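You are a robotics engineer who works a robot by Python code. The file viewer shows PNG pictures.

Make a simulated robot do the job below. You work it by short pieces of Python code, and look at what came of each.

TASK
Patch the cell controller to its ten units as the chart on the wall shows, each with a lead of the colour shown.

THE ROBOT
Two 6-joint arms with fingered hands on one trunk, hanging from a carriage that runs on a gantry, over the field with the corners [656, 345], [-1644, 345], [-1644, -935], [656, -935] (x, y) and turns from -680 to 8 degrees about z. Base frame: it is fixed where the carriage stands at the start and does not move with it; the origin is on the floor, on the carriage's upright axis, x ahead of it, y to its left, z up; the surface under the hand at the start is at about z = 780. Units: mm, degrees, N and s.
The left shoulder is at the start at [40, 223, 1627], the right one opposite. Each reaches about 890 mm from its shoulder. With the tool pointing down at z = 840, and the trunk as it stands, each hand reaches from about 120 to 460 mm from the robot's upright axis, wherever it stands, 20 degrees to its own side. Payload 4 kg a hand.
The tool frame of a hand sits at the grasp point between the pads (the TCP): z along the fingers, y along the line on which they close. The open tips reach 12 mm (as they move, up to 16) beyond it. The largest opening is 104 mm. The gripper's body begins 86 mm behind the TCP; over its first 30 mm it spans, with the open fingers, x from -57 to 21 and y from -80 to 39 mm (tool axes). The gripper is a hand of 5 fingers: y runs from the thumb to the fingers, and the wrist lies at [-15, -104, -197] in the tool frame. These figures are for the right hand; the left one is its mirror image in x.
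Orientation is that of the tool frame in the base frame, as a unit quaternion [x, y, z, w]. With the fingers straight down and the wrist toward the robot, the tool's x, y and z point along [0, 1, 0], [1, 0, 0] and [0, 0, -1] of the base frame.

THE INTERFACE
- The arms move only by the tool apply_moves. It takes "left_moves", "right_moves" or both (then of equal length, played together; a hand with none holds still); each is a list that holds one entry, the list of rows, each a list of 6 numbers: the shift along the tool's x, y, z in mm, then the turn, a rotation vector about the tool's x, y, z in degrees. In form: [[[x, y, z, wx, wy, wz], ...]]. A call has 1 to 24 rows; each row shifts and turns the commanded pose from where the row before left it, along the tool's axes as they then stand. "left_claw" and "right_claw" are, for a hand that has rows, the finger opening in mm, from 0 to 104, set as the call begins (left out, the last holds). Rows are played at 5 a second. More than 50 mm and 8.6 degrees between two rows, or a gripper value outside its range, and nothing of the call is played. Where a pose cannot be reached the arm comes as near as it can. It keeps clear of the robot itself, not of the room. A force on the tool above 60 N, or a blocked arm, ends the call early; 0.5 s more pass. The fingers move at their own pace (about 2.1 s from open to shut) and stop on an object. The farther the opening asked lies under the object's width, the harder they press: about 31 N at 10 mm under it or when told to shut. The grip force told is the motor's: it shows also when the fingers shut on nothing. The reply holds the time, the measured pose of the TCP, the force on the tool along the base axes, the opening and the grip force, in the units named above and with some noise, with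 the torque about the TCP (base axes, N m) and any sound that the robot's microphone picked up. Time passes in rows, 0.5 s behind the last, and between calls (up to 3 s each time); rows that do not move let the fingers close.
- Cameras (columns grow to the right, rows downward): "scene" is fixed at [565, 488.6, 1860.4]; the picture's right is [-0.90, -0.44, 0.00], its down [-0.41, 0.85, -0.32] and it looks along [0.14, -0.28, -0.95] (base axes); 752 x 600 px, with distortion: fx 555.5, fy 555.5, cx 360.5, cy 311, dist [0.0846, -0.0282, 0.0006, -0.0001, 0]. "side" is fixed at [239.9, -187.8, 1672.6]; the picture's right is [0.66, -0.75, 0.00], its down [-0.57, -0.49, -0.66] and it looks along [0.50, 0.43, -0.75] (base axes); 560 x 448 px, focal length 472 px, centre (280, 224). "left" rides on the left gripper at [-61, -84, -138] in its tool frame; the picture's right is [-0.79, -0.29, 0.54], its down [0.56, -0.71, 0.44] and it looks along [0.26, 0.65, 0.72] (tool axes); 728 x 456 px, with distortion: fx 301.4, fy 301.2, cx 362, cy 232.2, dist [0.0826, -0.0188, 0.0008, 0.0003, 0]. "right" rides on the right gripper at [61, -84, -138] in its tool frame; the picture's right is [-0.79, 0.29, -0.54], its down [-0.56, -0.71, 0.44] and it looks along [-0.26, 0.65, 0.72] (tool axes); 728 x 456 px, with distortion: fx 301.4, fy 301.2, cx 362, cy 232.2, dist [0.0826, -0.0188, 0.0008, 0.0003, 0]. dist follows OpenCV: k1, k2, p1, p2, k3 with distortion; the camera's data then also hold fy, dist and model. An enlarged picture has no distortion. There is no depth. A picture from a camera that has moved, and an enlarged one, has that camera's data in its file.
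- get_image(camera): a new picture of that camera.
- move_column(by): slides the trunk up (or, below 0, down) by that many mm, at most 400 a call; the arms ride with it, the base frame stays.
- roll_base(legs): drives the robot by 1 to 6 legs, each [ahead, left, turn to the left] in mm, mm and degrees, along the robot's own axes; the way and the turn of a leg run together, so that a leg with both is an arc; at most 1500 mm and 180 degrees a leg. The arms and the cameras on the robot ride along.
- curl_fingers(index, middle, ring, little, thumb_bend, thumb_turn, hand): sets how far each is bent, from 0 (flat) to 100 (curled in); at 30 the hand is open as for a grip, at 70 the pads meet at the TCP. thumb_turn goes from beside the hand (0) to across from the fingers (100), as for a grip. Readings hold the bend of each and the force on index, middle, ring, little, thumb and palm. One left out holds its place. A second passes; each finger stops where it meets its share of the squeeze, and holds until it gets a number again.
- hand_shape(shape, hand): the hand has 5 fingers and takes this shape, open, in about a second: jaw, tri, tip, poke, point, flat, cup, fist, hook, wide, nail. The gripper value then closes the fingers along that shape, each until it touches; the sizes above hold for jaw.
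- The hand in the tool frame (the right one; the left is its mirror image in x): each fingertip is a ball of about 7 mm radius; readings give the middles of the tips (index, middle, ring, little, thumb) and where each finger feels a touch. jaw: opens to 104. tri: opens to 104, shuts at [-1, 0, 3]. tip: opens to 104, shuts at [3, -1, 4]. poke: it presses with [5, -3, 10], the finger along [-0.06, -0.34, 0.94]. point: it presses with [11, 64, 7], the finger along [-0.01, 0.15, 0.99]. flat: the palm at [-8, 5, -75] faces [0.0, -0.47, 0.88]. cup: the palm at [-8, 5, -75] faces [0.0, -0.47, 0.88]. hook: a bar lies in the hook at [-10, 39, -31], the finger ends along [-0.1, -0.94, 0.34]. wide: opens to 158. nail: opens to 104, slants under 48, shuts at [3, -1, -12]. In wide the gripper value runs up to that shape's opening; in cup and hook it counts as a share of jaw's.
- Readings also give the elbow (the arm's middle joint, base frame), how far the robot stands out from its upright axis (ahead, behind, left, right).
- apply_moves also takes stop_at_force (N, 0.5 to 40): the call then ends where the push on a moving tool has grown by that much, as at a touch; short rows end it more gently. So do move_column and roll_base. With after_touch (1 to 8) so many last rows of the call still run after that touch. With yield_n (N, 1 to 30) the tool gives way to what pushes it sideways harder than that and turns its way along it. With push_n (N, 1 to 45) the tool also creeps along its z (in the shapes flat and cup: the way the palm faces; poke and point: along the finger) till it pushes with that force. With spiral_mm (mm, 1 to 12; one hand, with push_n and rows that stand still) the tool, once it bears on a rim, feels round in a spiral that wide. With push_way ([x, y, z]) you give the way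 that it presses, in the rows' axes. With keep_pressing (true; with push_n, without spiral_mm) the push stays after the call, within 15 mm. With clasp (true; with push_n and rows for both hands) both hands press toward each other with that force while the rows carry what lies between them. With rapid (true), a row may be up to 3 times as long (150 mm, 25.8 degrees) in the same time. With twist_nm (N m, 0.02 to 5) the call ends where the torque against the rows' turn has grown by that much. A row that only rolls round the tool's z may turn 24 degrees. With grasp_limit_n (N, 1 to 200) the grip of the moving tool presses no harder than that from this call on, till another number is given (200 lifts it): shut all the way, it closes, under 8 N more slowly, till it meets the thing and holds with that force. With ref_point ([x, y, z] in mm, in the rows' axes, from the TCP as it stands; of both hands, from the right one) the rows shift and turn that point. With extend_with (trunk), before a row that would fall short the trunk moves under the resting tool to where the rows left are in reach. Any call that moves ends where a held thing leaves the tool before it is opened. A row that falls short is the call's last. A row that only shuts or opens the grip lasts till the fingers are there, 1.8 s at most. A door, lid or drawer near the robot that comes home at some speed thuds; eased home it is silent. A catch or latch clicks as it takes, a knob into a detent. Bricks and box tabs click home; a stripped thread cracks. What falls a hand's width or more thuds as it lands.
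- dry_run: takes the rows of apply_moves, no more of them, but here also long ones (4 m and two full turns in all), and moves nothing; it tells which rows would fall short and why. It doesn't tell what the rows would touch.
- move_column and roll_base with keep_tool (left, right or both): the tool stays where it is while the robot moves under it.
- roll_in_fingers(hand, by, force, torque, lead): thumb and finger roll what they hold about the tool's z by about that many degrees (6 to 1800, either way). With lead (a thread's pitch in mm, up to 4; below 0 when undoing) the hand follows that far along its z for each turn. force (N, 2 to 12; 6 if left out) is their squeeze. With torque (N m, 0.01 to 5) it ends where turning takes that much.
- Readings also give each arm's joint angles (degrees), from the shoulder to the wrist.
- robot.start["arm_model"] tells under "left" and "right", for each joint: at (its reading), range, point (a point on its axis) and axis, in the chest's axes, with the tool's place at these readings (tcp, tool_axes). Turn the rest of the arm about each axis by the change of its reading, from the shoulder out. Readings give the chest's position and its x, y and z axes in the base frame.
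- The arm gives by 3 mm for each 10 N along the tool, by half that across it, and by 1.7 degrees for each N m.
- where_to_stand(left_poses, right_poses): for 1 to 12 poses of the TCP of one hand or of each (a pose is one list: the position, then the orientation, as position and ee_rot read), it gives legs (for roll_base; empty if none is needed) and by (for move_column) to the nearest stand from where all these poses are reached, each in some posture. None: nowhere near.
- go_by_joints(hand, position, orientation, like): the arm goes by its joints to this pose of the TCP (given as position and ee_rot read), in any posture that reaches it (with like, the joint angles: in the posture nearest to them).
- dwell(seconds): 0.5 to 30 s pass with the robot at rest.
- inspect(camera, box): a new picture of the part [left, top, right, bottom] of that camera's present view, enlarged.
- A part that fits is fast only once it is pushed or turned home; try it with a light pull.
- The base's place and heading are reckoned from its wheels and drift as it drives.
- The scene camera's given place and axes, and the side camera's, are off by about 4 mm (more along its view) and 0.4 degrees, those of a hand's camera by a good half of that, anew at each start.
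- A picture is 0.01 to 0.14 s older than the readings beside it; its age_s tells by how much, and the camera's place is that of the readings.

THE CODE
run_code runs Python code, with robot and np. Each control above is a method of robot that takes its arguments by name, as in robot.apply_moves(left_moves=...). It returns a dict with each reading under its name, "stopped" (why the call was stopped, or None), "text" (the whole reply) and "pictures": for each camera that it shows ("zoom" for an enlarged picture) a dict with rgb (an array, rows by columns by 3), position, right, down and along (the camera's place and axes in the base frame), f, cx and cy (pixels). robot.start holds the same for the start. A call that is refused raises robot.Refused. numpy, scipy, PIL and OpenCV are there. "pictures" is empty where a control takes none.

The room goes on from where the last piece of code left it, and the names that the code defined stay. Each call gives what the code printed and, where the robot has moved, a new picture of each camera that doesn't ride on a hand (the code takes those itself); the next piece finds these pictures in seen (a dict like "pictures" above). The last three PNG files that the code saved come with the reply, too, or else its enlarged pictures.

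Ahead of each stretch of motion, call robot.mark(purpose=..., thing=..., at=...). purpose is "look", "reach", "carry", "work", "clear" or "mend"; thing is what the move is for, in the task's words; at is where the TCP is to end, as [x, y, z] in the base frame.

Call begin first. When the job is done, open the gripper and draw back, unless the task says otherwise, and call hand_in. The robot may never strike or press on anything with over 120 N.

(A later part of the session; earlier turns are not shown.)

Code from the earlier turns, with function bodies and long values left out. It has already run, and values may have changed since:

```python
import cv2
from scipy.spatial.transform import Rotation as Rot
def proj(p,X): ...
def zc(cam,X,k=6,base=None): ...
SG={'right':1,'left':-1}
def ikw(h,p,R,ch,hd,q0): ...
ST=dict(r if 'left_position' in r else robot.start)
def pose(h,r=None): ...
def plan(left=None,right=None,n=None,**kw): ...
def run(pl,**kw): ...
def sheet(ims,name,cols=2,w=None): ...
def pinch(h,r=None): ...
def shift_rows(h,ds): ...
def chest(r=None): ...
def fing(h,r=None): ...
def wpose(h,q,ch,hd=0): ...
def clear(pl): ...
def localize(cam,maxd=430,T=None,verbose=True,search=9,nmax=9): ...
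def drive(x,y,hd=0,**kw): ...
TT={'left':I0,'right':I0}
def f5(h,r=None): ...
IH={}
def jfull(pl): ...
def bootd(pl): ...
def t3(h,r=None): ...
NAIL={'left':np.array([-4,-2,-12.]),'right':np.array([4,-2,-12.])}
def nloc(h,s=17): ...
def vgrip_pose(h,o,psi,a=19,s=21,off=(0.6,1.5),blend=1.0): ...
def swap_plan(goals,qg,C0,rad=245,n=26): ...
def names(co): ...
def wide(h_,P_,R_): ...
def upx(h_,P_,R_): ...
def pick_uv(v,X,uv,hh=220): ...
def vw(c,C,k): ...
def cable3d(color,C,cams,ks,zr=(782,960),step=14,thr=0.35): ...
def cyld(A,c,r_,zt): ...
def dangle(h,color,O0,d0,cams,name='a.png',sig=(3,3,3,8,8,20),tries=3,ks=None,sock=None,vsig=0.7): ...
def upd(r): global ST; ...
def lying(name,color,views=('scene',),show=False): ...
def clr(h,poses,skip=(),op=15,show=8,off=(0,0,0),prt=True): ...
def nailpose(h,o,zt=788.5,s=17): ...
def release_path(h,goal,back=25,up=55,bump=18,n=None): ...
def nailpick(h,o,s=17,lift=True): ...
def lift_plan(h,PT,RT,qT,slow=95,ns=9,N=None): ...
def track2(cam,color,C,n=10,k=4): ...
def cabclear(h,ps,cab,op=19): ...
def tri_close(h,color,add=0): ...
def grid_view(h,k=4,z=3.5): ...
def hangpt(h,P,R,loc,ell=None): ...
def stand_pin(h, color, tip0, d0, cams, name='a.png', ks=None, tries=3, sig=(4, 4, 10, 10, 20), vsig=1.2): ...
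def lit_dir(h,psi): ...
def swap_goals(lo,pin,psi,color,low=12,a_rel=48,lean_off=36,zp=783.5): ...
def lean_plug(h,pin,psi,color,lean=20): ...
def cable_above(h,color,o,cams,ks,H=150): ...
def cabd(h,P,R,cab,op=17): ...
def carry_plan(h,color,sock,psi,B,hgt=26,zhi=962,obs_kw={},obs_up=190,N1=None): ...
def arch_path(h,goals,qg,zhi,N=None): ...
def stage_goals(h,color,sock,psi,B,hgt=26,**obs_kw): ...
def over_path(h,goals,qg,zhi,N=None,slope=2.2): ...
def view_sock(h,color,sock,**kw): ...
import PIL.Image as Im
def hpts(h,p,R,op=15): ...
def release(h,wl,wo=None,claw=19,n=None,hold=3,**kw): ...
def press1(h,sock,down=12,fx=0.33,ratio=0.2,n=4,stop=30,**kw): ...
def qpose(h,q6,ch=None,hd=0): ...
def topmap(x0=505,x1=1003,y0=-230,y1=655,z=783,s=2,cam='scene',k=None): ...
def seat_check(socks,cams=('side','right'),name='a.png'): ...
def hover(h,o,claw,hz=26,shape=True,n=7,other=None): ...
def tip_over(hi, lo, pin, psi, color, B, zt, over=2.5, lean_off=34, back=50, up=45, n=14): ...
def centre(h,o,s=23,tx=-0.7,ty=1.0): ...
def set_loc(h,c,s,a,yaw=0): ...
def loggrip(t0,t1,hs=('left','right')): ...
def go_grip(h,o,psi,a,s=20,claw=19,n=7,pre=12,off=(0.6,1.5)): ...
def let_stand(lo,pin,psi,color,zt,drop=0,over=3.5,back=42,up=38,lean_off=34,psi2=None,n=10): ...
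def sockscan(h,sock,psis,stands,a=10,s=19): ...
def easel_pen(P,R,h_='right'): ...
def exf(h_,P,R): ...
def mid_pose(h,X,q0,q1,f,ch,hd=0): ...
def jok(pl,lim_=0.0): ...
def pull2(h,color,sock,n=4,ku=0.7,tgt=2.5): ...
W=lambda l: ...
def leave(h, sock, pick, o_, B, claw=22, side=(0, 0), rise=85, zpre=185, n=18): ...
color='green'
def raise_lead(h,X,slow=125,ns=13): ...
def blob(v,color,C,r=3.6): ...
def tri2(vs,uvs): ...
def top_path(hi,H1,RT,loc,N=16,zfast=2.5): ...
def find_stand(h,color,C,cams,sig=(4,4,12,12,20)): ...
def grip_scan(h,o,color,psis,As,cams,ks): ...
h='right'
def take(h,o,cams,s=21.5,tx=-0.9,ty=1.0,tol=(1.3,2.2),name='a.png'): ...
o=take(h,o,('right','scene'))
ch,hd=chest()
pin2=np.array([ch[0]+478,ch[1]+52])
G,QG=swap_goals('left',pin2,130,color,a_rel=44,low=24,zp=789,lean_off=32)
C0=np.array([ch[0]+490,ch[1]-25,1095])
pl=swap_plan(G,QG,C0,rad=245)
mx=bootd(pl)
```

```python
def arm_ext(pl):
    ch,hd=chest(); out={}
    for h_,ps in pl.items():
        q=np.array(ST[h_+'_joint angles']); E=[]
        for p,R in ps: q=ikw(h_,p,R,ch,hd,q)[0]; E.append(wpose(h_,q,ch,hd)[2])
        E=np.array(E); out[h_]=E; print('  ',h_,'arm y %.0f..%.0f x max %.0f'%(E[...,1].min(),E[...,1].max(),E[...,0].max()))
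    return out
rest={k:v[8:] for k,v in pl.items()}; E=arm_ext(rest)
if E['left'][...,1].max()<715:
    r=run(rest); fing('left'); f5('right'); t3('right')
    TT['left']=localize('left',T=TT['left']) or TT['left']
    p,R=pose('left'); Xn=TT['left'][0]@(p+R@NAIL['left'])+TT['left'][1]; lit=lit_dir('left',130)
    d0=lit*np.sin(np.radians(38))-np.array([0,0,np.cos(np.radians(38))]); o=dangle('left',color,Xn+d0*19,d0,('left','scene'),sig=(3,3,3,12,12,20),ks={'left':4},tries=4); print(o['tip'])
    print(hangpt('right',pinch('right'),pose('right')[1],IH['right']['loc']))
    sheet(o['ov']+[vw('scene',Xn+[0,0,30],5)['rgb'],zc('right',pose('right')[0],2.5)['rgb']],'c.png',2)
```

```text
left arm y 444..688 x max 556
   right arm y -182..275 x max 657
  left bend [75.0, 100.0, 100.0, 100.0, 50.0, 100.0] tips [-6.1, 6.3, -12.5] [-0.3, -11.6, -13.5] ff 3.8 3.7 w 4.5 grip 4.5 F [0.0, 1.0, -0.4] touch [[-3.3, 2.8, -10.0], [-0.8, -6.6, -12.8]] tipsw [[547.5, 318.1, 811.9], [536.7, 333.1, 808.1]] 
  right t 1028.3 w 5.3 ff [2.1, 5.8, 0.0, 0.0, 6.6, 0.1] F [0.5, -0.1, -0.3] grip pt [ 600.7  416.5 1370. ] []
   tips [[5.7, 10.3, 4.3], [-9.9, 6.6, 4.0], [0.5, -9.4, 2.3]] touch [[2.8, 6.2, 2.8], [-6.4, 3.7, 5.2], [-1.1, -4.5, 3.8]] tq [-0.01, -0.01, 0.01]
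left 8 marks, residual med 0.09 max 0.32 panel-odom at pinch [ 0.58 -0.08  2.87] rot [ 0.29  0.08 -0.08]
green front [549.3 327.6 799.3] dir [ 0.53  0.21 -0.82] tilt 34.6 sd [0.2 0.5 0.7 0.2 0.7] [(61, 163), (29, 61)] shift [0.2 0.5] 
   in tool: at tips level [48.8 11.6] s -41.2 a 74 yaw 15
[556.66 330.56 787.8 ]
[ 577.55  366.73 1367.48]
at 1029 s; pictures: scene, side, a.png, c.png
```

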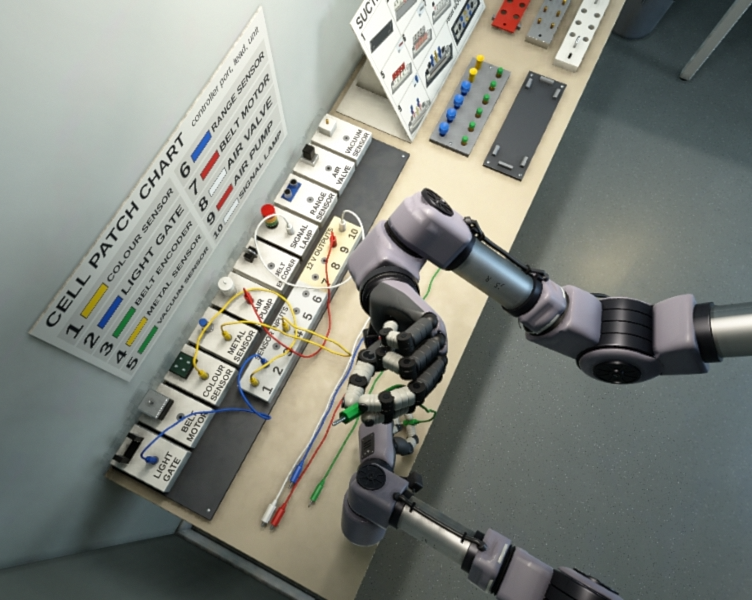

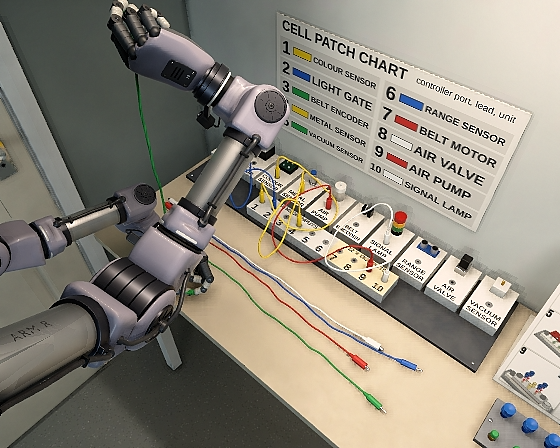

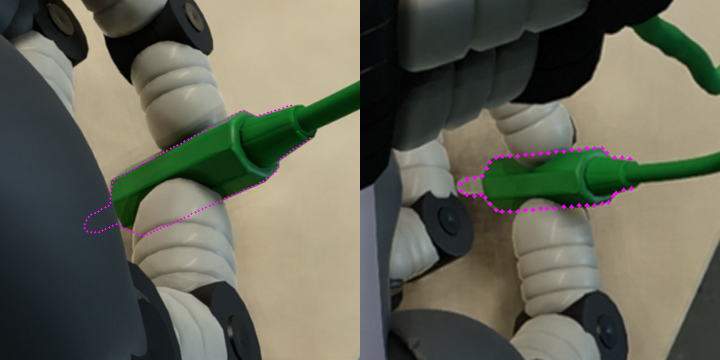

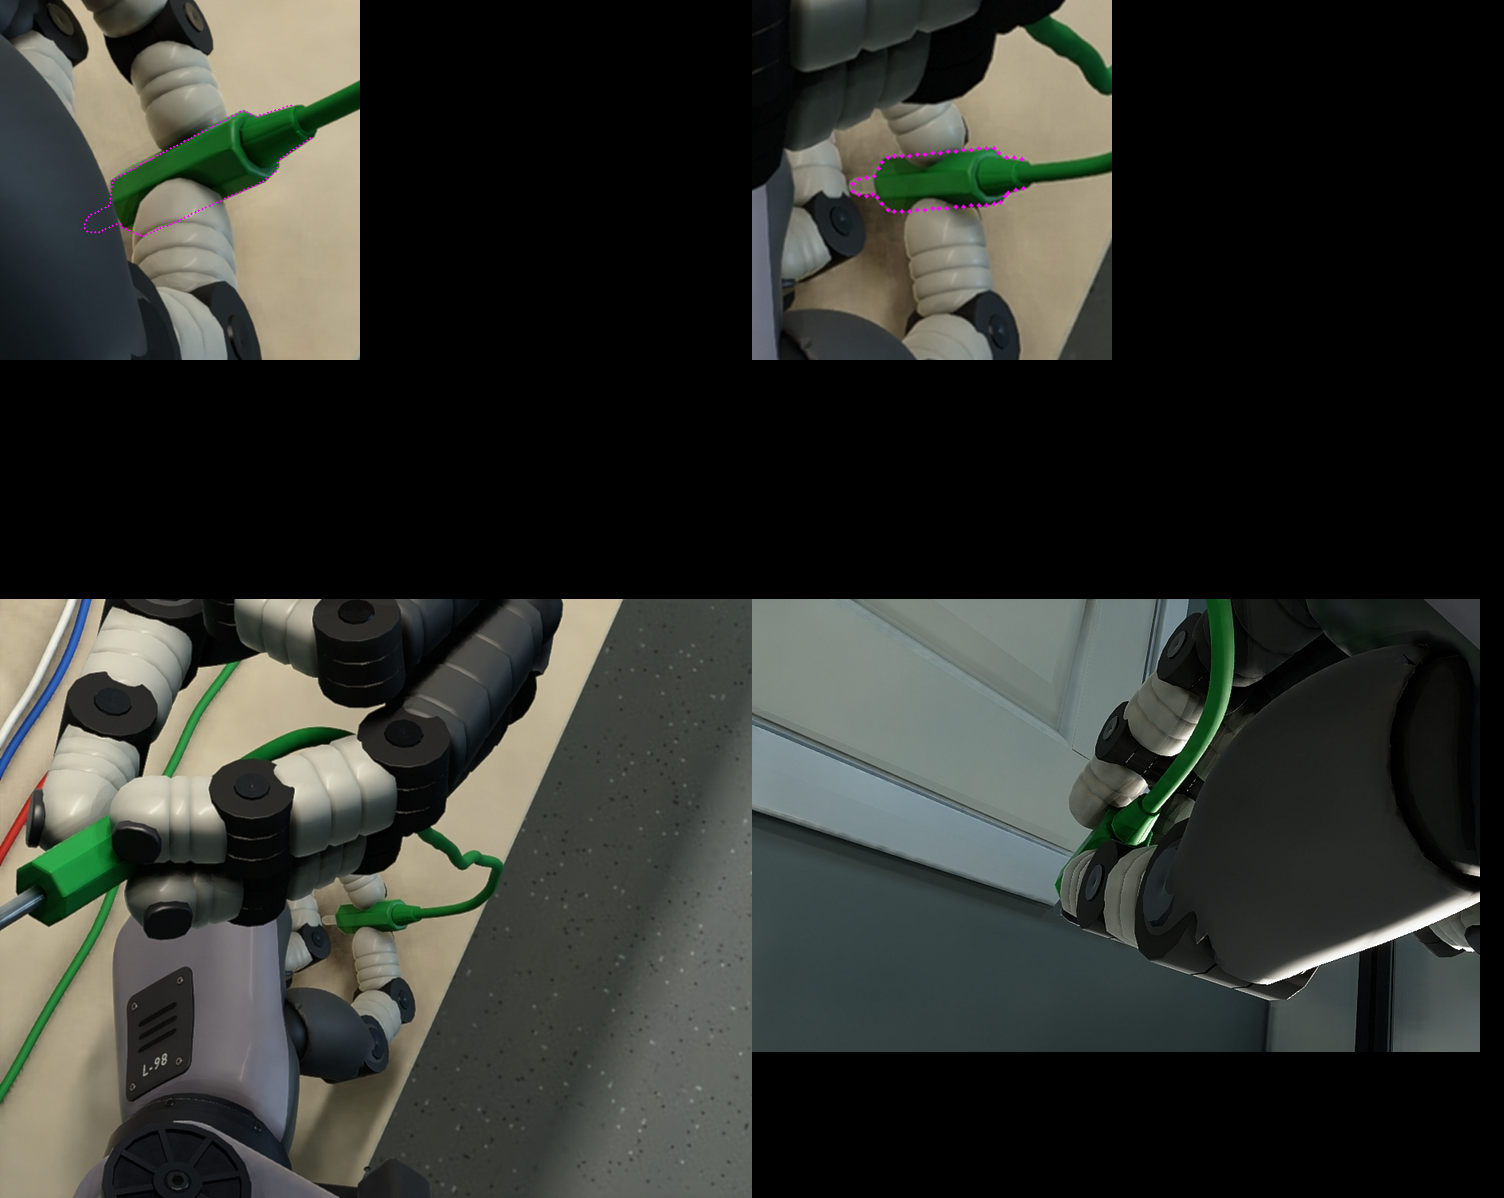

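```python
pin=o['tip'][:2].copy(); robot.mark(purpose='carry',thing='green lead: stand the other plug upright',at=[float(v) for v in pose('left')[0]-[0,0,5]])
oo=let_stand('left',pin,130,color,1393,drop=5,over=4,psi2=122,lean_off=40,back=48,up=42,n=12)
h='left'; TT[h]=localize(h,T=TT[h]) or TT[h]
C=np.r_[pin,812]; sheet([vw(h,C,2)['rgb'],vw('scene',C,6)['rgb']],'c.png',2)
```

```text
left bend [75.0, 100.0, 100.0, 100.0, 50.0, 100.0] tips [-6.1, 6.3, -12.5] [-0.3, -11.6, -13.5] ff 4.0 3.9 w 4.4 grip 5.2 F [0.3, -0.3, 0.1] touch [[-4.3, 2.7, -10.9], [-0.9, -6.8, -13.0]] tipsw [[545.3, 318.2, 808.7], [534.4, 333.2, 804.9]] 
  left 12 rows; end q [ 16.  -2.  74.  41. -70. -29.] j2 margin 7.3 err 0.0 min|q6| 70 max joint step 3 row max 11 mm 2.0 deg
  right 12 rows; end q [  42.  -16.   81.  119.  -88. -139.] j2 margin 3.2 err 0.0 min|q6| 88 max joint step 1 row max 4 mm 0.0 deg
   left clear: table/lPIP 6 @0
  right t 1035.9 w 5.6 ff [3.0, 3.4, 0.1, 0.1, 5.1, 0.0] F [0.1, -0.7, -0.6] grip pt [ 602.5  416.7 1396.9] []
left 11 marks, residual med 0.02 max 0.22 panel-odom at pinch [-0.31 -0.4   2.63] rot [ 0.07  0.01 -0.01]
at 1037 s; pictures: scene, side, c.png
```

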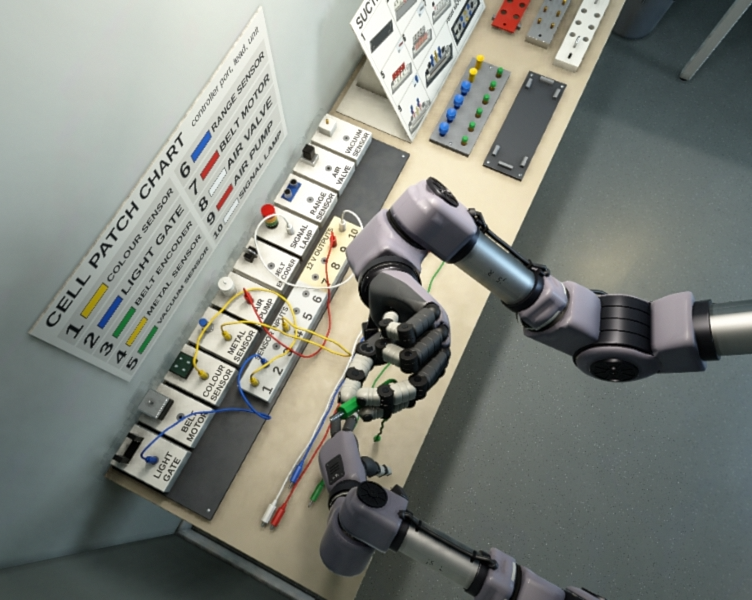

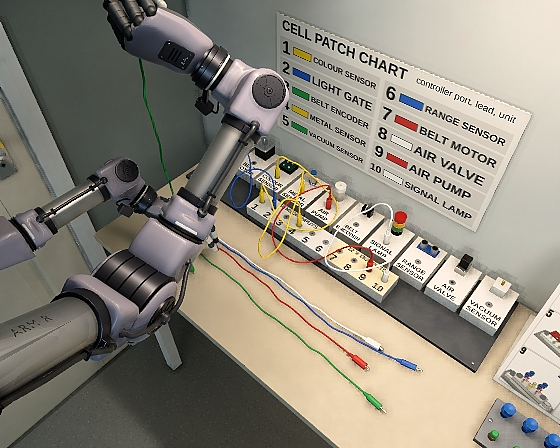

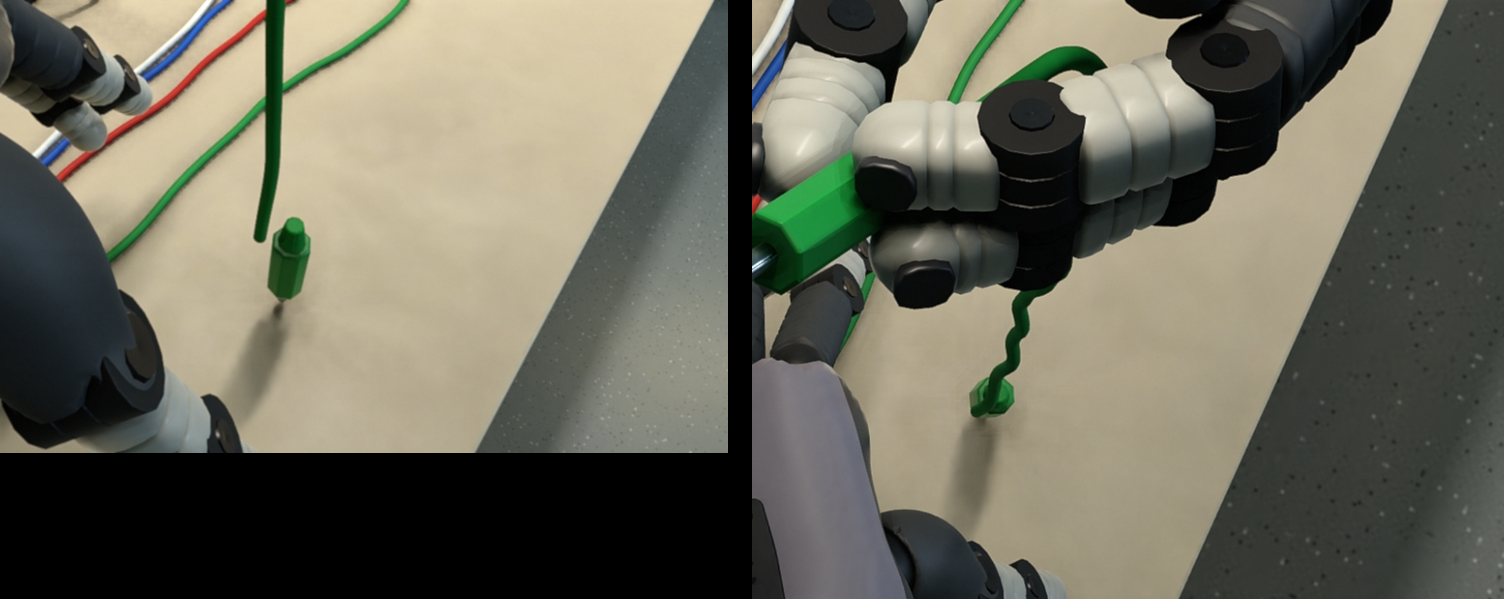

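```python
X=find_stand(h,color,np.r_[pin+[10,20],812],('left','scene'))
for i in range(3):
    o=dangle(h,color,X-[0,0,16] if i==0 else o['O'],(0,0,-1),('left','scene'),sig=(5,5,5,12,12,20),tries=4,ks={'left':3.5},vsig=2.0); print(o['tip'].round(1))
print(hangpt('right',pinch('right'),pose('right')[1],IH['right']['loc']))
```

```text
blob [577.8 374.  817.9] res 0.7
green front [578.4 372.6 791.9] dir [ 0.06 -0.02 -1.  ] tilt 3.8 sd [0.4 0.6 1.3 0.3 0.5] [(58, 75), (16, 34)] shift [3.5 0.8] 
   in tool: at tips level [-27.8  -6.5] s 56.7 a 29 yaw 2
[579.2 372.3 777.9]
green front [575.9 370.7 790.2] dir [ 0.06 -0.01 -1.  ] tilt 3.4 sd [0.5 0.7 1.6 0.3 0.5] [(59, 74), (17, 34)] shift [2.5 1.3] 
   in tool: at tips level [-31.3  -7.3] s 60.0 a 29 yaw 1
[576.7 370.5 776.2]
green front [575.6 371.2 791.9] dir [ 0.07 -0.03 -1.  ] tilt 4.2 sd [0.4 0.7 1.4 0.4 0.5] [(55, 74), (16, 34)] shift [2.4 1. ] 
   in tool: at tips level [-30.3  -8.6] s 57.8 a 29 yaw 2
[576.5 370.7 777.9]
[ 579.22  366.78 1394.5 ]
at 1041 s; pictures: a.png
```

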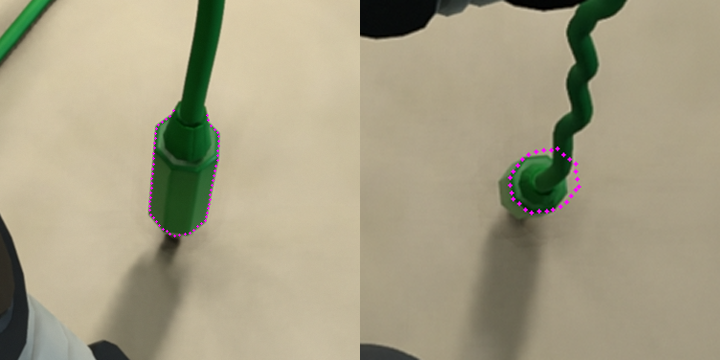

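```python
pin=np.array([579.,374.]); ch,hd=chest()
robot.mark(purpose='carry',thing='green lead: stand the other plug upright',at=[float(v) for v in pose('right')[0]+[14,30,-9]])
r=upd(robot.apply_moves(right_moves=shift_rows('right',[[0,0,-2.2],[0,0,-2]]),left_moves=[[[0]*6]*2],left_claw=24))
r=drive(ch[0]+13,ch[1]+32)
oo=lean_plug(h,pin,112,color); P,R,u=vgrip_pose(h,oo,118,a=11,s=21,off=(1.2,1.5)); Pp=P-u*34-oo['A'][:,0]*30
pl=plan(left=[(Pp,R)],right=[(pinch('right')+[0,0,-5.5],pose('right')[1])],n=6); jfull(pl)
if jok(pl): r=run(pl); f5('right')
TT[h]=localize(h,T=TT[h]) or TT[h]
o=stand_pin(h,color,pin,oo['A'][:,0],('left','scene'),sig=(4,4,14,14,20),tries=6)
sheet(o['ov']+[vw(h,np.r_[pin,830],2)['rgb']],'c.png',3)
```

```text
left 6 rows; end q [ 13.  -1.  76.  44. -66. -27.] j2 margin 9.0 err 0.0 min|q6| 66 max joint step 1 row max 2 mm 1.1 deg
  right 6 rows; end q [  41.  -17.   81.  119.  -89. -139.] j2 margin 3.1 err 0.0 min|q6| 88 max joint step 1 row max 1 mm 0.0 deg
  right t 1045.0 w 5.7 ff [3.2, 3.5, 0.1, 0.1, 4.9, 0.0] F [-1.2, 0.7, 0.1] grip pt [ 615.6  446.2 1387.5] []
left 11 marks, residual med 0.03 max 0.13 panel-odom at pinch [1.26 0.46 3.07] rot [ 0.11  0.09 -0.15]
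green pin at [584.6 375.  780.2] dir [ 0.23 -0.47 -0.86] tilt 31 sd [0.2 0.3 0.3 0.7] [(29, 55), (5, 47)] shift [-0.1  0.3  0.4]
   in tool: at tips level [-30.2 -20.3] s 60.8 a 11 yaw 21
at 1045 s; pictures: scene, side, a.png
```

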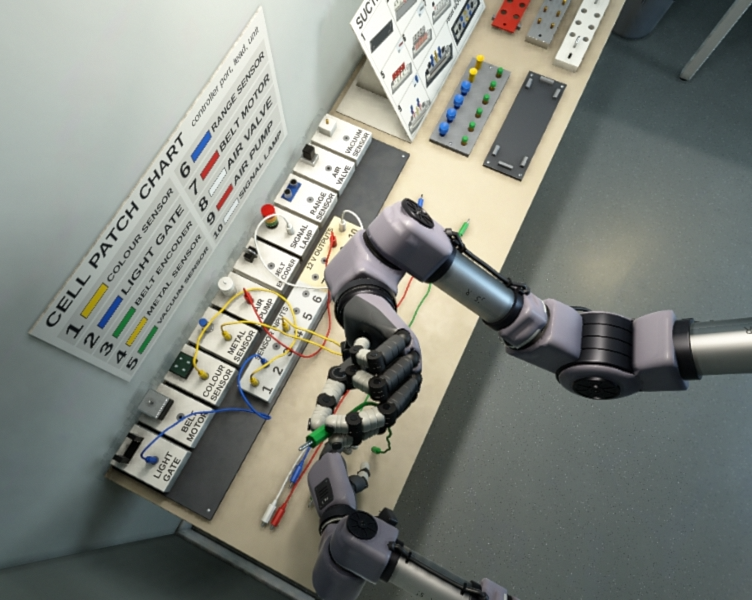

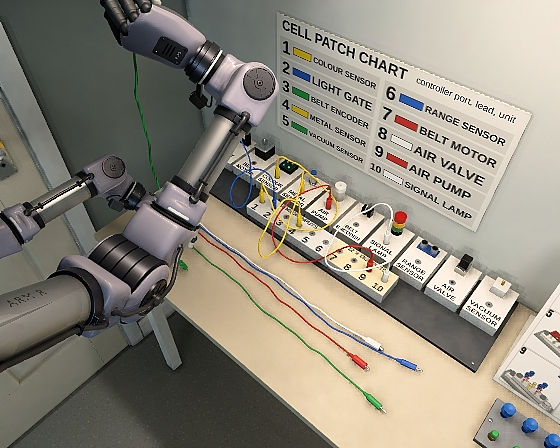

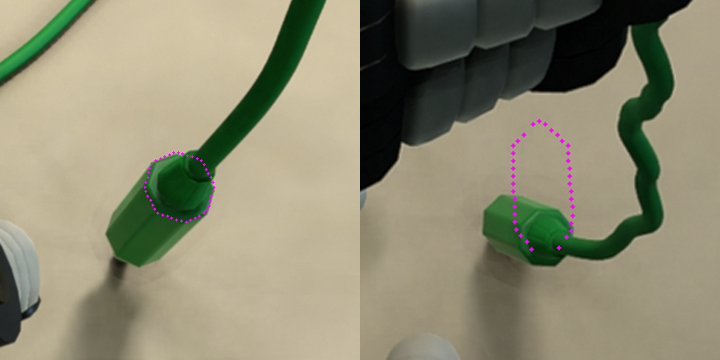

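```python
X=find_stand(h,color,np.r_[pin+[0,20],812],('left','scene'))
o=stand_pin(h,color,X[:2]+[9,-2],(0.33,-0.08,-0.94),('left','scene'),sig=(4,4,14,14,20),tries=6)
grip_scan(h,o,color,(80,95,110,125),(10,16,22),('scene','left'),(6,2.5)); sheet(o['ov'],'c.png',3)
print(chest(),hangpt('right',pinch('right'),pose('right')[1],IH['right']['loc']))
```

```text
blob [575.8 397.5 812.5] res 0.4
green pin at [585.  395.2 780.2] dir [ 0.27 -0.06 -0.96] tilt 16 sd [0.1 0.3 0.2 0.4] [(50, 71), (21, 37)] shift [-0.1  0.2  1. ]
   in tool: at tips level [-41.9 -17.8] s 59.0 a 35 yaw 12
cable [[570, 399, 832], [560, 397, 878], [564, 404, 907], [560, 410, 1027]]
80  | a10 palm(17,16) j-12 e7 table/ttip 21 | a16 palm(27,17) j-11 e0 table/ttip 22 | a22 palm(37,19) j-8 e0 table/ttip 22
95  | a10 palm(14,17) j-9 e0 table/ttip 20 | a16 palm(23,17) j-6 e0 table/ttip 21 | a22 palm(32,19) j-2 e0 table/ttip 21
110  | a10 palm(11,16) j-4 e0 table/ttip 19 | a16 palm(19,17) j-1 e0 table/ttip 20 | a22 palm(29,17) j3 e0 table/ttip 21
125  | a10 palm(8,15) j-0 e0 table/ttip 19 | a16 palm(16,15) j3 e0 table/ttip 20 | a22 palm(25,15) j6 e0 table/ttip 21
(array([  92.4,  322.9, 1392.6]), -0.011459155749827723) [ 592.3   396.33 1385.08]
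at 1045 s; pictures: a.png, c.png
```

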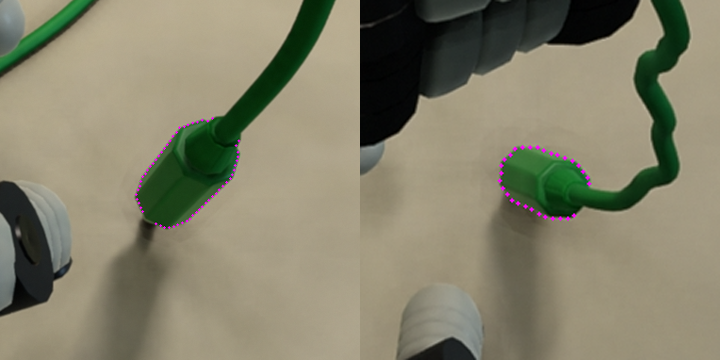

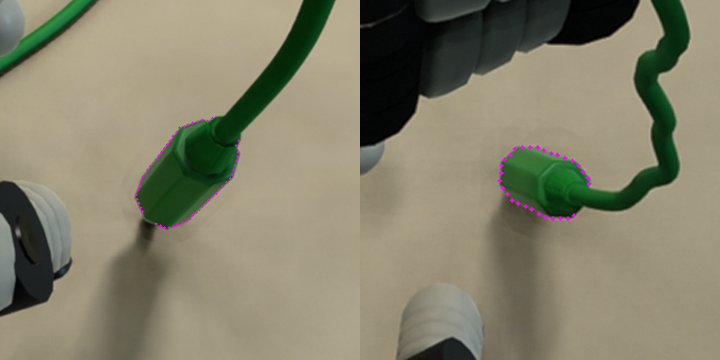

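```python
pin=o['tip'][:2].copy(); ch,hd=chest()
r=drive(ch[0]+20,344)
pl=plan(right=[(pinch('right')+[22,12,0.5],pose('right')[1])],n=6); jfull(pl)
if jok(pl): r=run(pl); f5('right')
TT[h]=localize(h,T=TT[h]) or TT[h]
X=find_stand(h,color,np.r_[pin+[0,5],812],('left','scene')); d0=np.r_[pin,780.3]-X; d0/=np.linalg.norm(d0)
o=stand_pin(h,color,pin,d0,('left','scene'),sig=(4,4,12,12,20),tries=5)
grip_scan(h,o,color,(105,118,130),(10,14,18),('scene','left'),(6,2.5)); sheet(o['ov'],'c.png',3)
print(chest(),hangpt('right',pinch('right'),pose('right')[1],IH['right']['loc']))
```

```text
right 6 rows; end q [  46.  -16.   72.  119.  -89. -144.] j2 margin 3.5 err 0.0 min|q6| 89 max joint step 2 row max 5 mm 0.0 deg
  right t 1048.0 w 5.7 ff [3.2, 3.4, 0.0, 0.0, 4.9, 0.0] F [-0.3, 1.1, 0.0] grip pt [ 658.8  478.8 1388.2] []
left 12 marks, residual med 0.05 max 0.09 panel-odom at pinch [ 0.19 -0.31  1.78] rot [0.05 0.11 0.03]
blob [584.5 403.2 811.1] res 2.3
green pin at [585.2 395.1 780.3] dir [-0.02 -0.23 -0.97] tilt 13 sd [0.1 0.3 0.3 0.4] [(43, 74), (24, 38)] shift [-0.   0.   1.2]
   in tool: at tips level [-49.7 -13.4] s 61.6 a 19 yaw 1
cable [[586, 407, 833], [587, 412, 857], [583, 407, 894], [581, 410, 1014]]
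105  | a10 palm(31,4) j-3 e0 table/ttip 28 | a14 palm(38,4) j-1 e0 table/ttip 28 | a18 palm(46,4) j1 e0 table/ttip 29
118  | a10 palm(31,8) j1 e0 table/ttip 27 | a14 palm(38,8) j3 e0 table/ttip 27 | a18 palm(45,8) j5 e0 table/ttip 28
130  | a10 palm(29,11) j4 e0 table/ttip 26 | a14 palm(36,11) j5 e0 table/ttip 26 | a18 palm(44,12) j7 e0 table/ttip 27
(array([ 112.8,  342.7, 1392.6]), 0.08021403891183722) [ 635.61  429.01 1385.7 ]
at 1048 s; pictures: scene, side, a.png, c.png
```

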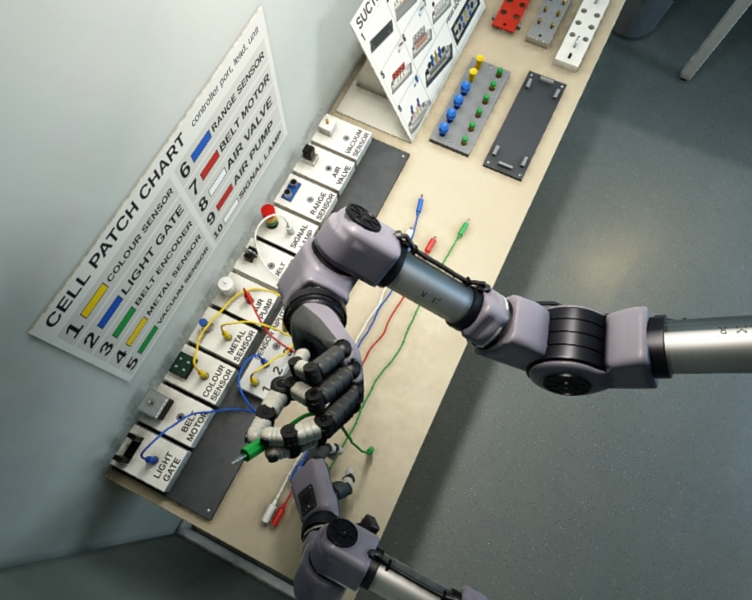

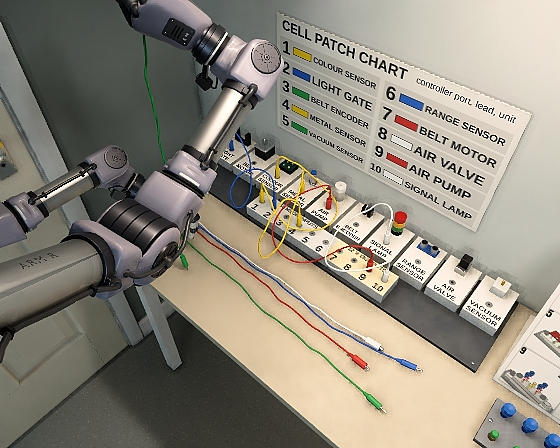

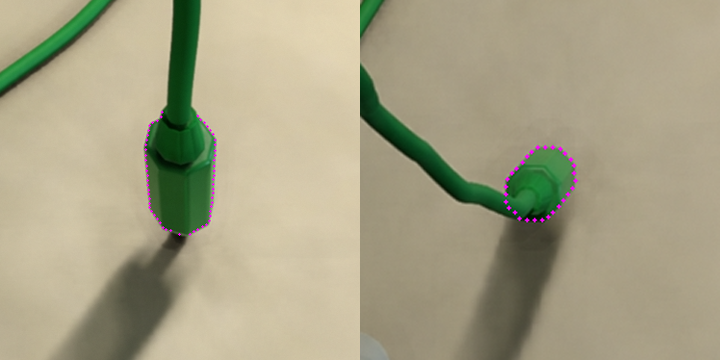

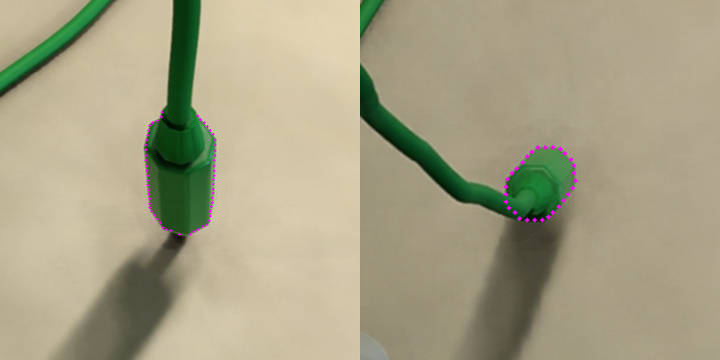

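```python
go_grip(h,o,126,14,s=21,claw=19,n=7,off=(1.2,1.5))
TT[h]=localize(h,T=TT[h]) or TT[h]
o=stand_pin(h,color,o['tip'][:2],o['A'][:,0],('left',),sig=(2,2,6,6,20),name='c.png')
```

```text
left 7 rows; end q [  7.  -7.  80.  41. -65. -38.] j2 margin 4.7 err 0.0 min|q6| 65 max joint step 2 row max 11 mm 2.2 deg
   left clear: >12
  left t 1049.8 w 19.1 ff [0.1, 0.0, 0.1, 0.0, 0.1, 0.0] F [-0.8, -0.7, 0.4] grip pt [586.2 405.8 810.4] []
left 3 marks, residual med 0.01 max 0.01 panel-odom at pinch [ 0.67 -0.11  1.25] rot [0.13 0.14 0.  ]
green pin at [589.5 393.9 780.3] dir [ 0.06 -0.27 -0.96] tilt 16 sd [0.3 0.2 0.7 0.3] [(53, 86)] shift [-0.]
   in tool: at tips level [0.1 1.8] s 19.8 a 15 yaw 3
at 1050 s; pictures: scene, side, c.png
```

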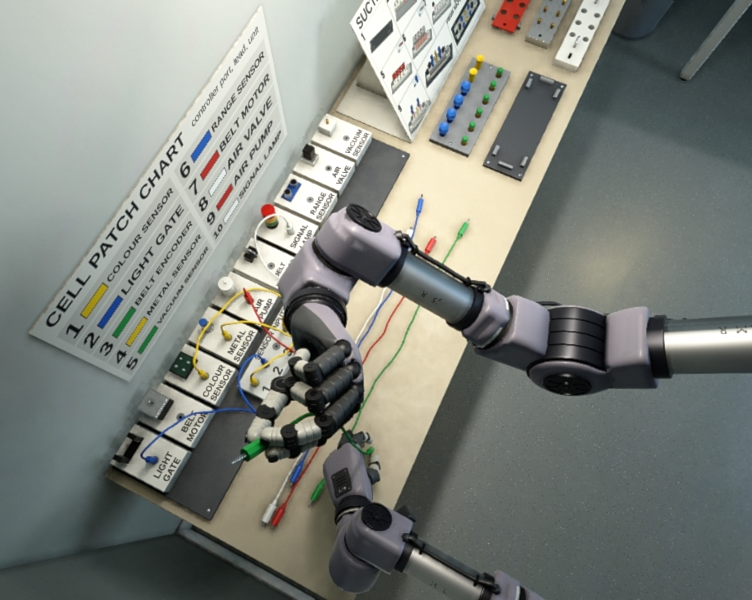

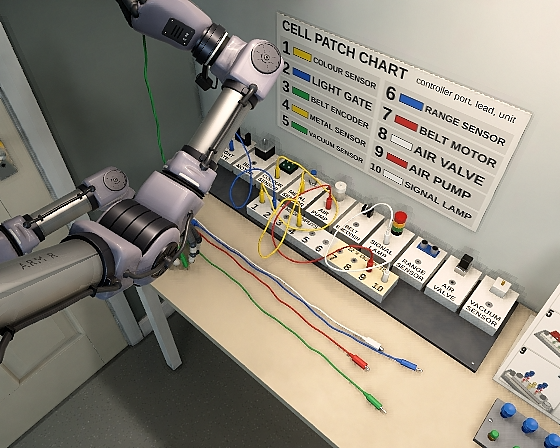

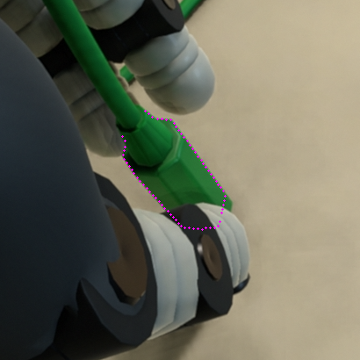

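```python
o=stand_pin(h,color,(586.5,394.7),o['A'][:,0],('left','scene'),sig=(2,2,6,6,20),name='c.png',vsig=0.8); print(TT[h][1],Rot.from_matrix(TT[h][0]).as_rotvec()*57.3)
p,R=pose(h); tp=[TT[h][0]@(p+R@np.array(ST[h+'_fingertips'][i]))+TT[h][1] for i in (0,1,4)]; v=vw('scene',tp[2],8); im=v['rgb'].copy()
for t in tp: u=proj(v,t); cv2.circle(im,(int(u[0]),int(u[1])),int(v['f']*6.5/np.linalg.norm(t-v['position'])),(255,0,255),1)
Im.fromarray(im).save('b.png')
```

```text
green pin at [585.5 395.9 780.4] dir [-0.03 -0.23 -0.97] tilt 13 sd [0.3 0.2 0.5 0.3] [(43, 96), (23, 38)] shift [0.1 0.5 0.9]
   in tool: at tips level [-0.1  0.5] s 19.3 a 14 yaw -2
[-1.26  1.75  1.72] [0.13 0.14 0.  ]
at 1050 s; pictures: c.png, b.png
```

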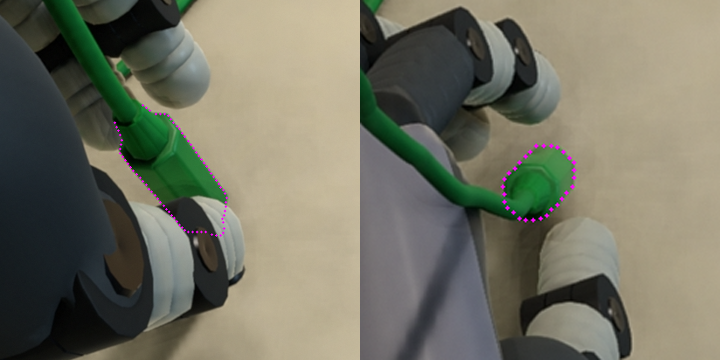

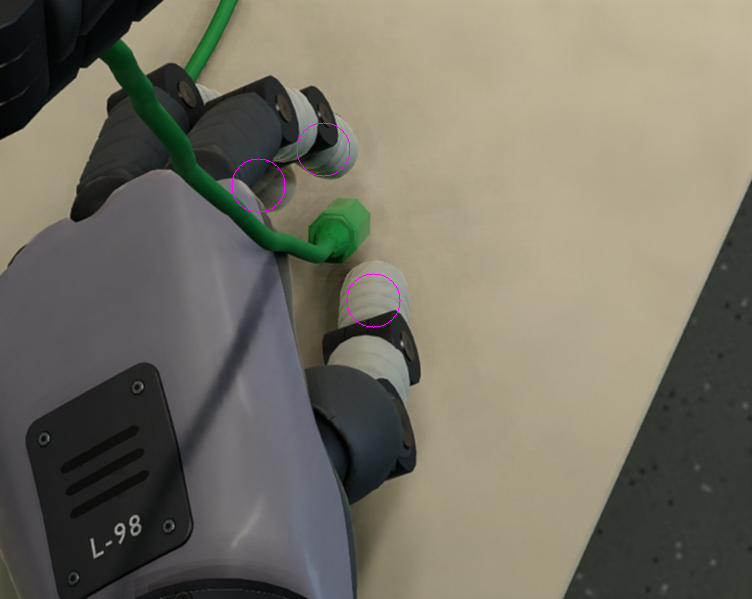

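```python
o=take(h,o,('left','scene'),s=21,tx=-1.1,ty=0.8)
```

```text
shift in tool [-1.6 -0.2 -1.7]
green pin at [585.2 396.1 780.1] dir [-0.03 -0.23 -0.97] tilt 13 sd [0.4 0.2 0.6 0.4] [(43, 95), (27, 38)] shift [-0.2  0.3  0.5]
   in tool: at tips level [2.7 1.2] s 20.4 a 14 yaw -2
at 1051 s; pictures: scene, side, a.png
```

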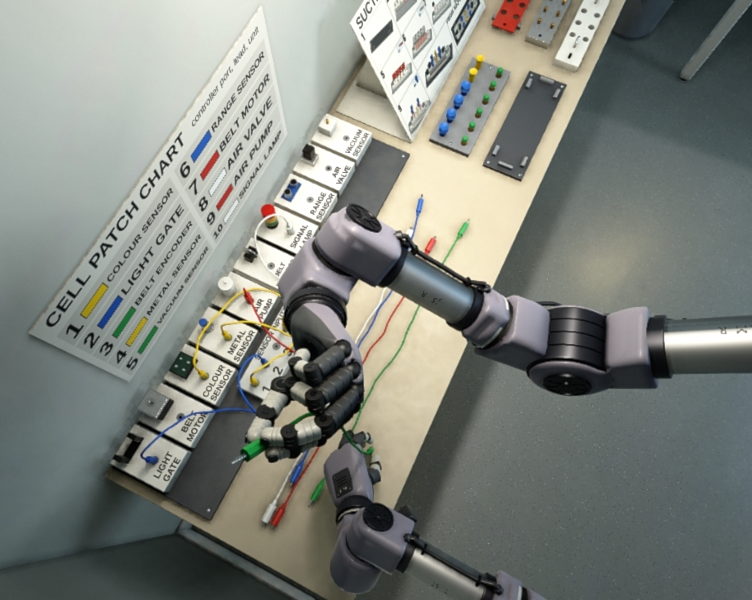

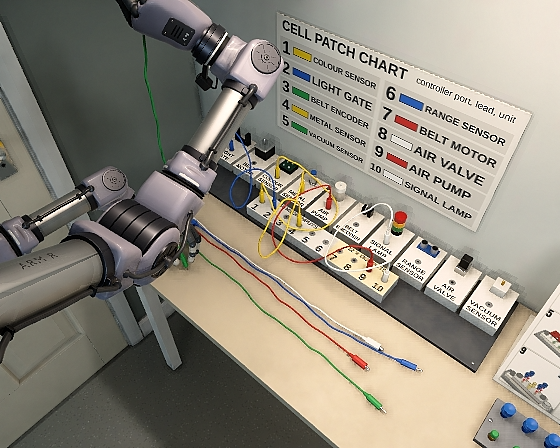

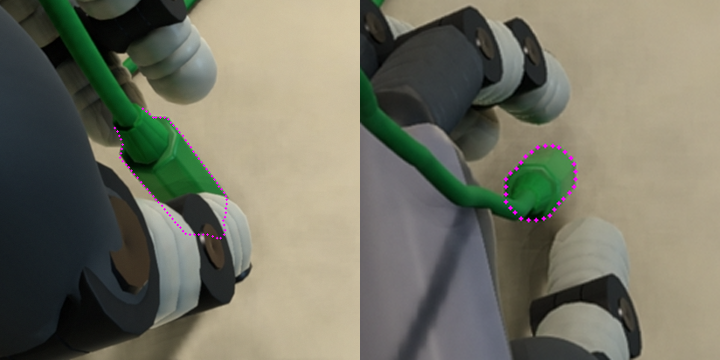

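```python
r=upd(robot.curl_fingers(hand=h,index=68.9,middle=70.0,thumb_bend=69.3,thumb_turn=100)); f5(h); t3(h)
o=stand_pin(h,color,o['tip'][:2],o['A'][:,0],('left','scene'),sig=(2,2,6,6,20))
sockscan('left','p3',(100,115,130),[(213,170),(213,210),(240,190)],a=13)
sockscan('right','BELT ENCODER',(45,60,75,90,105,120,135),[(290,345),(310,345),(290,300)],a=10)
```

```text
left t 1051.8 w 6.4 ff [0.1, 8.2, 0.0, 0.0, 8.6, 0.0] F [-0.3, 0.9, 1.1] grip pt [583.8 404.6 812.2] []
   tips [[-5.4, 9.9, 4.0], [10.2, 7.9, 4.9], [0.5, -11.2, 2.7]] touch [None, [6.3, 3.2, 4.2], [1.8, -6.2, 4.0]] tq [0.01, 0.01, -0.07]
green pin at [582.4 397.4 780.5] dir [-0.12 -0.19 -0.97] tilt 13 sd [0.4 0.3 0.5 0.3] [(26, 109), (17, 38)] shift [0.2 0.5 0.7]
   in tool: at tips level [2.8 1.4] s 19.9 a 13 yaw -8
left p3 100 p2/rDIP -2  (213,170):j5/e62/w-50 (213,210):j-0/e60/w-48 (240,190):j-0/e69/w-52
left p3 115 p2/rDIP 3  (213,170):j10/e57/w-56 (213,210):j5/e55/w-54 (240,190):j5/e66/w-58
left p3 130 p4/iDIP 10  (213,170):j15/e45/w-62 (213,210):j10/e45/w-60 (240,190):j10/e58/w-65
right BELT ENCODER 45 dENC2/iDIP 2  (290,345):j-2/e46/w-49 (310,345):j-5/e53/w-50 (290,300):j-6/e41/w-49
right BELT ENCODER 60 dENC2/iDIP -2  (290,345):j-1/e53/w-44 (310,345):j-3/e59/w-45 (290,300):j-5/e49/w-43
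right BELT ENCODER 75 dENC/mDIP -4  (290,345):j2/e58/w-43 (310,345):j0/e64/w-45 (290,300):j-3/e54/w-41
right BELT ENCODER 90 dENC/mDIP -5  (290,345):j6/e60/w-46 (310,345):j4/e66/w-48 (290,300):j1/e57/w-44
right BELT ENCODER 105 dENC2/mDIP -8  (290,345):j11/e57/w-51 (310,345):j9/e64/w-53 (290,300):j5/e56/w-49
right BELT ENCODER 120 dENC2/mDIP -6  (290,345):j16/e50/w-57 (310,345):j14/e59/w-59 (290,300):j10/e50/w-55
right BELT ENCODER 135 dENC2/rPIP -6  (290,345):j20/e33/w-60 (310,345):j18/e47/w-65 (290,300):j15/e35/w-59
at 1052 s; pictures: scene, side, a.png
```

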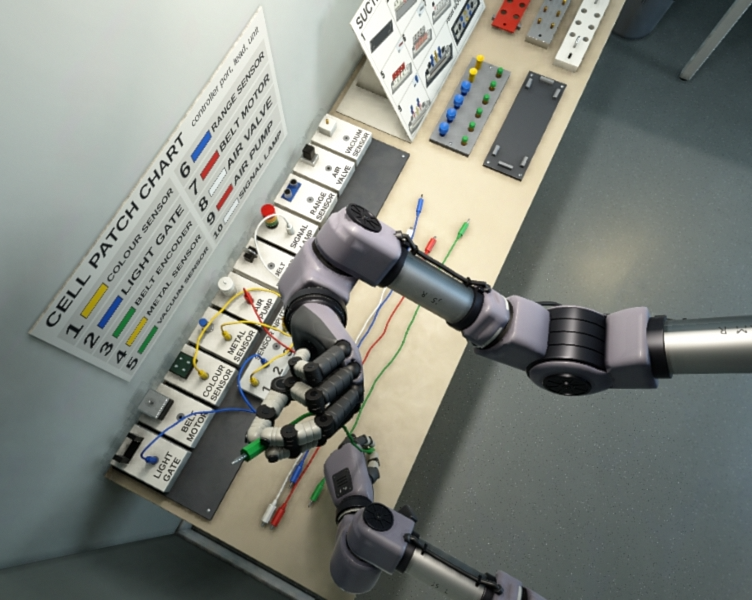

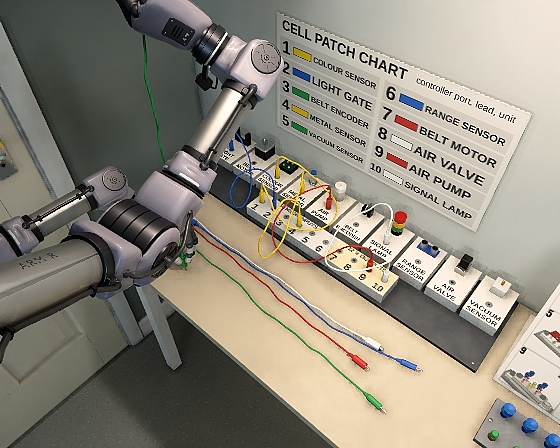

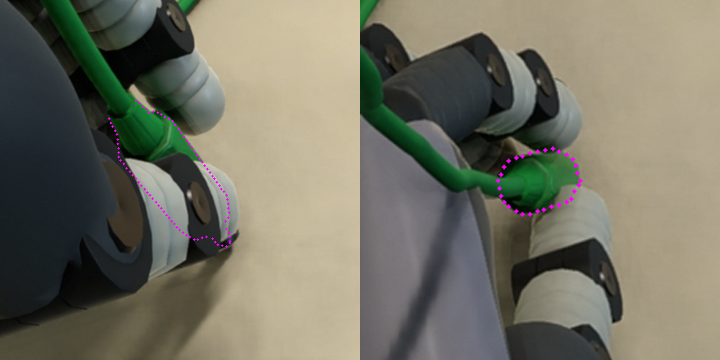

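```python
robot.mark(purpose='mend',thing='grip on the green plug',at=[float(v) for v in pose(h)[0]])
r=upd(robot.apply_moves(left_moves=[[[0]*6,[0]*6,[1.1,0,-0.3,0,0,0],[1.1,0,-0.3,0,0,0]]],left_claw=17)); f5(h); t3(h)
o=stand_pin(h,color,(585.2,396),(-0.03,-0.23,-0.97),('left','scene'),sig=(2,2,6,6,20))
if abs(o['c'][0]-0.3)<1.0:
    tri_close(h,color); o=stand_pin(h,color,o['tip'][:2],o['A'][:,0],('left','scene'),sig=(2,2,6,6,20))
```

```text
left t 1053.7 w 16.9 ff [0.0, 0.0, 0.0, 0.1, 0.0, 0.0] F [0.1, -0.6, -0.2] grip pt [585.2 406.  814.5] []
   tips [[-6.8, 16.1, 3.3], [9.7, 15.2, 4.6], [-0.4, -15.9, 3.4]] touch [None, None, None] tq [-0.01, 0.0, 0.0]
green pin at [585.  399.2 780.2] dir [-0.03 -0.24 -0.97] tilt 14 sd [0.3 0.2 0.5 0.3] [(37, 96), (32, 38)] shift [-0.1  1.2  0.8]
   in tool: at tips level [ 3.9 -1.4] s 21.7 a 13 yaw -2
at 1054 s; pictures: scene, side, a.png
```

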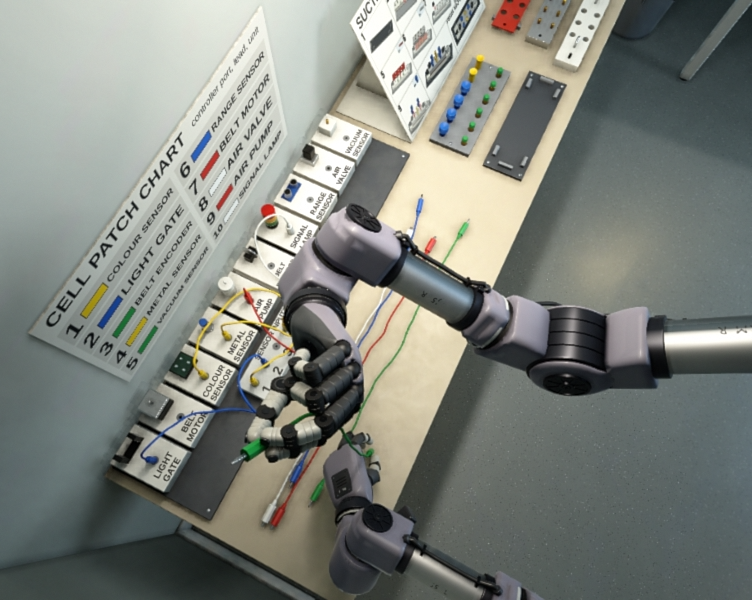

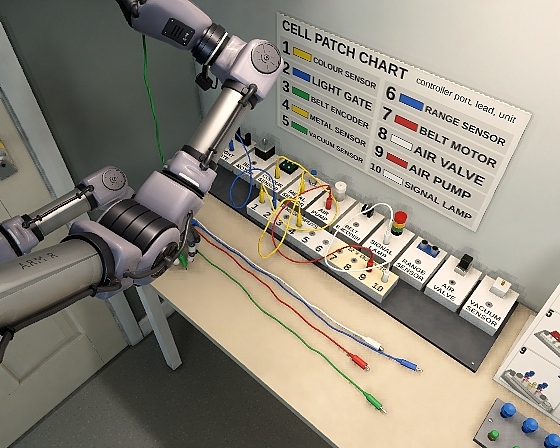

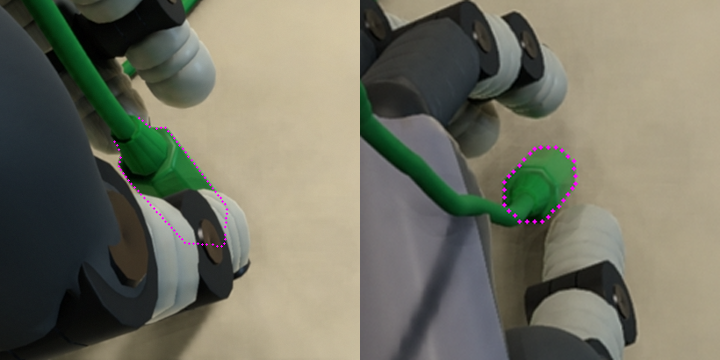

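```python
o=take(h,o,('left','scene'),s=21.5,tx=-0.4,ty=0.8,tol=(1.1,2.0))
```

```text
shift in tool [ 3.5 -2.2  0.2]
green pin at [584.4 398.  780.2] dir [-0.04 -0.24 -0.97] tilt 14 sd [0.3 0.2 0.4 0.4] [(45, 101), (26, 38)] shift [-0.1  0.2  1.5]
   in tool: at tips level [-0.4  2. ] s 20.5 a 13 yaw -2
  left t 1055.6 w 6.2 ff [6.0, 0.9, 0.1, 0.0, 6.1, 0.1] F [-0.3, 0.5, -0.2] grip pt [584.6 409.6 811.1] []
   tips [[-6.2, 9.5, 3.1], [9.6, 7.1, 4.4], [1.7, -9.7, 1.8]] touch [[-3.4, 5.8, 2.7], [5.2, 2.6, 4.9], [2.3, -5.1, 1.5]] tq [0.0, 0.0, 0.0]
green pin at [584.8 395.9 780.7] dir [-0.07 -0.3  -0.95] tilt 18 sd [0.3 0.2 0.5 0.3] [(40, 103), (19, 38)] shift [0.4 0.3 2.4]
   in tool: at tips level [0.6 3.1] s 20.6 a 9 yaw -2
at 1056 s; pictures: scene, side, a.png
```

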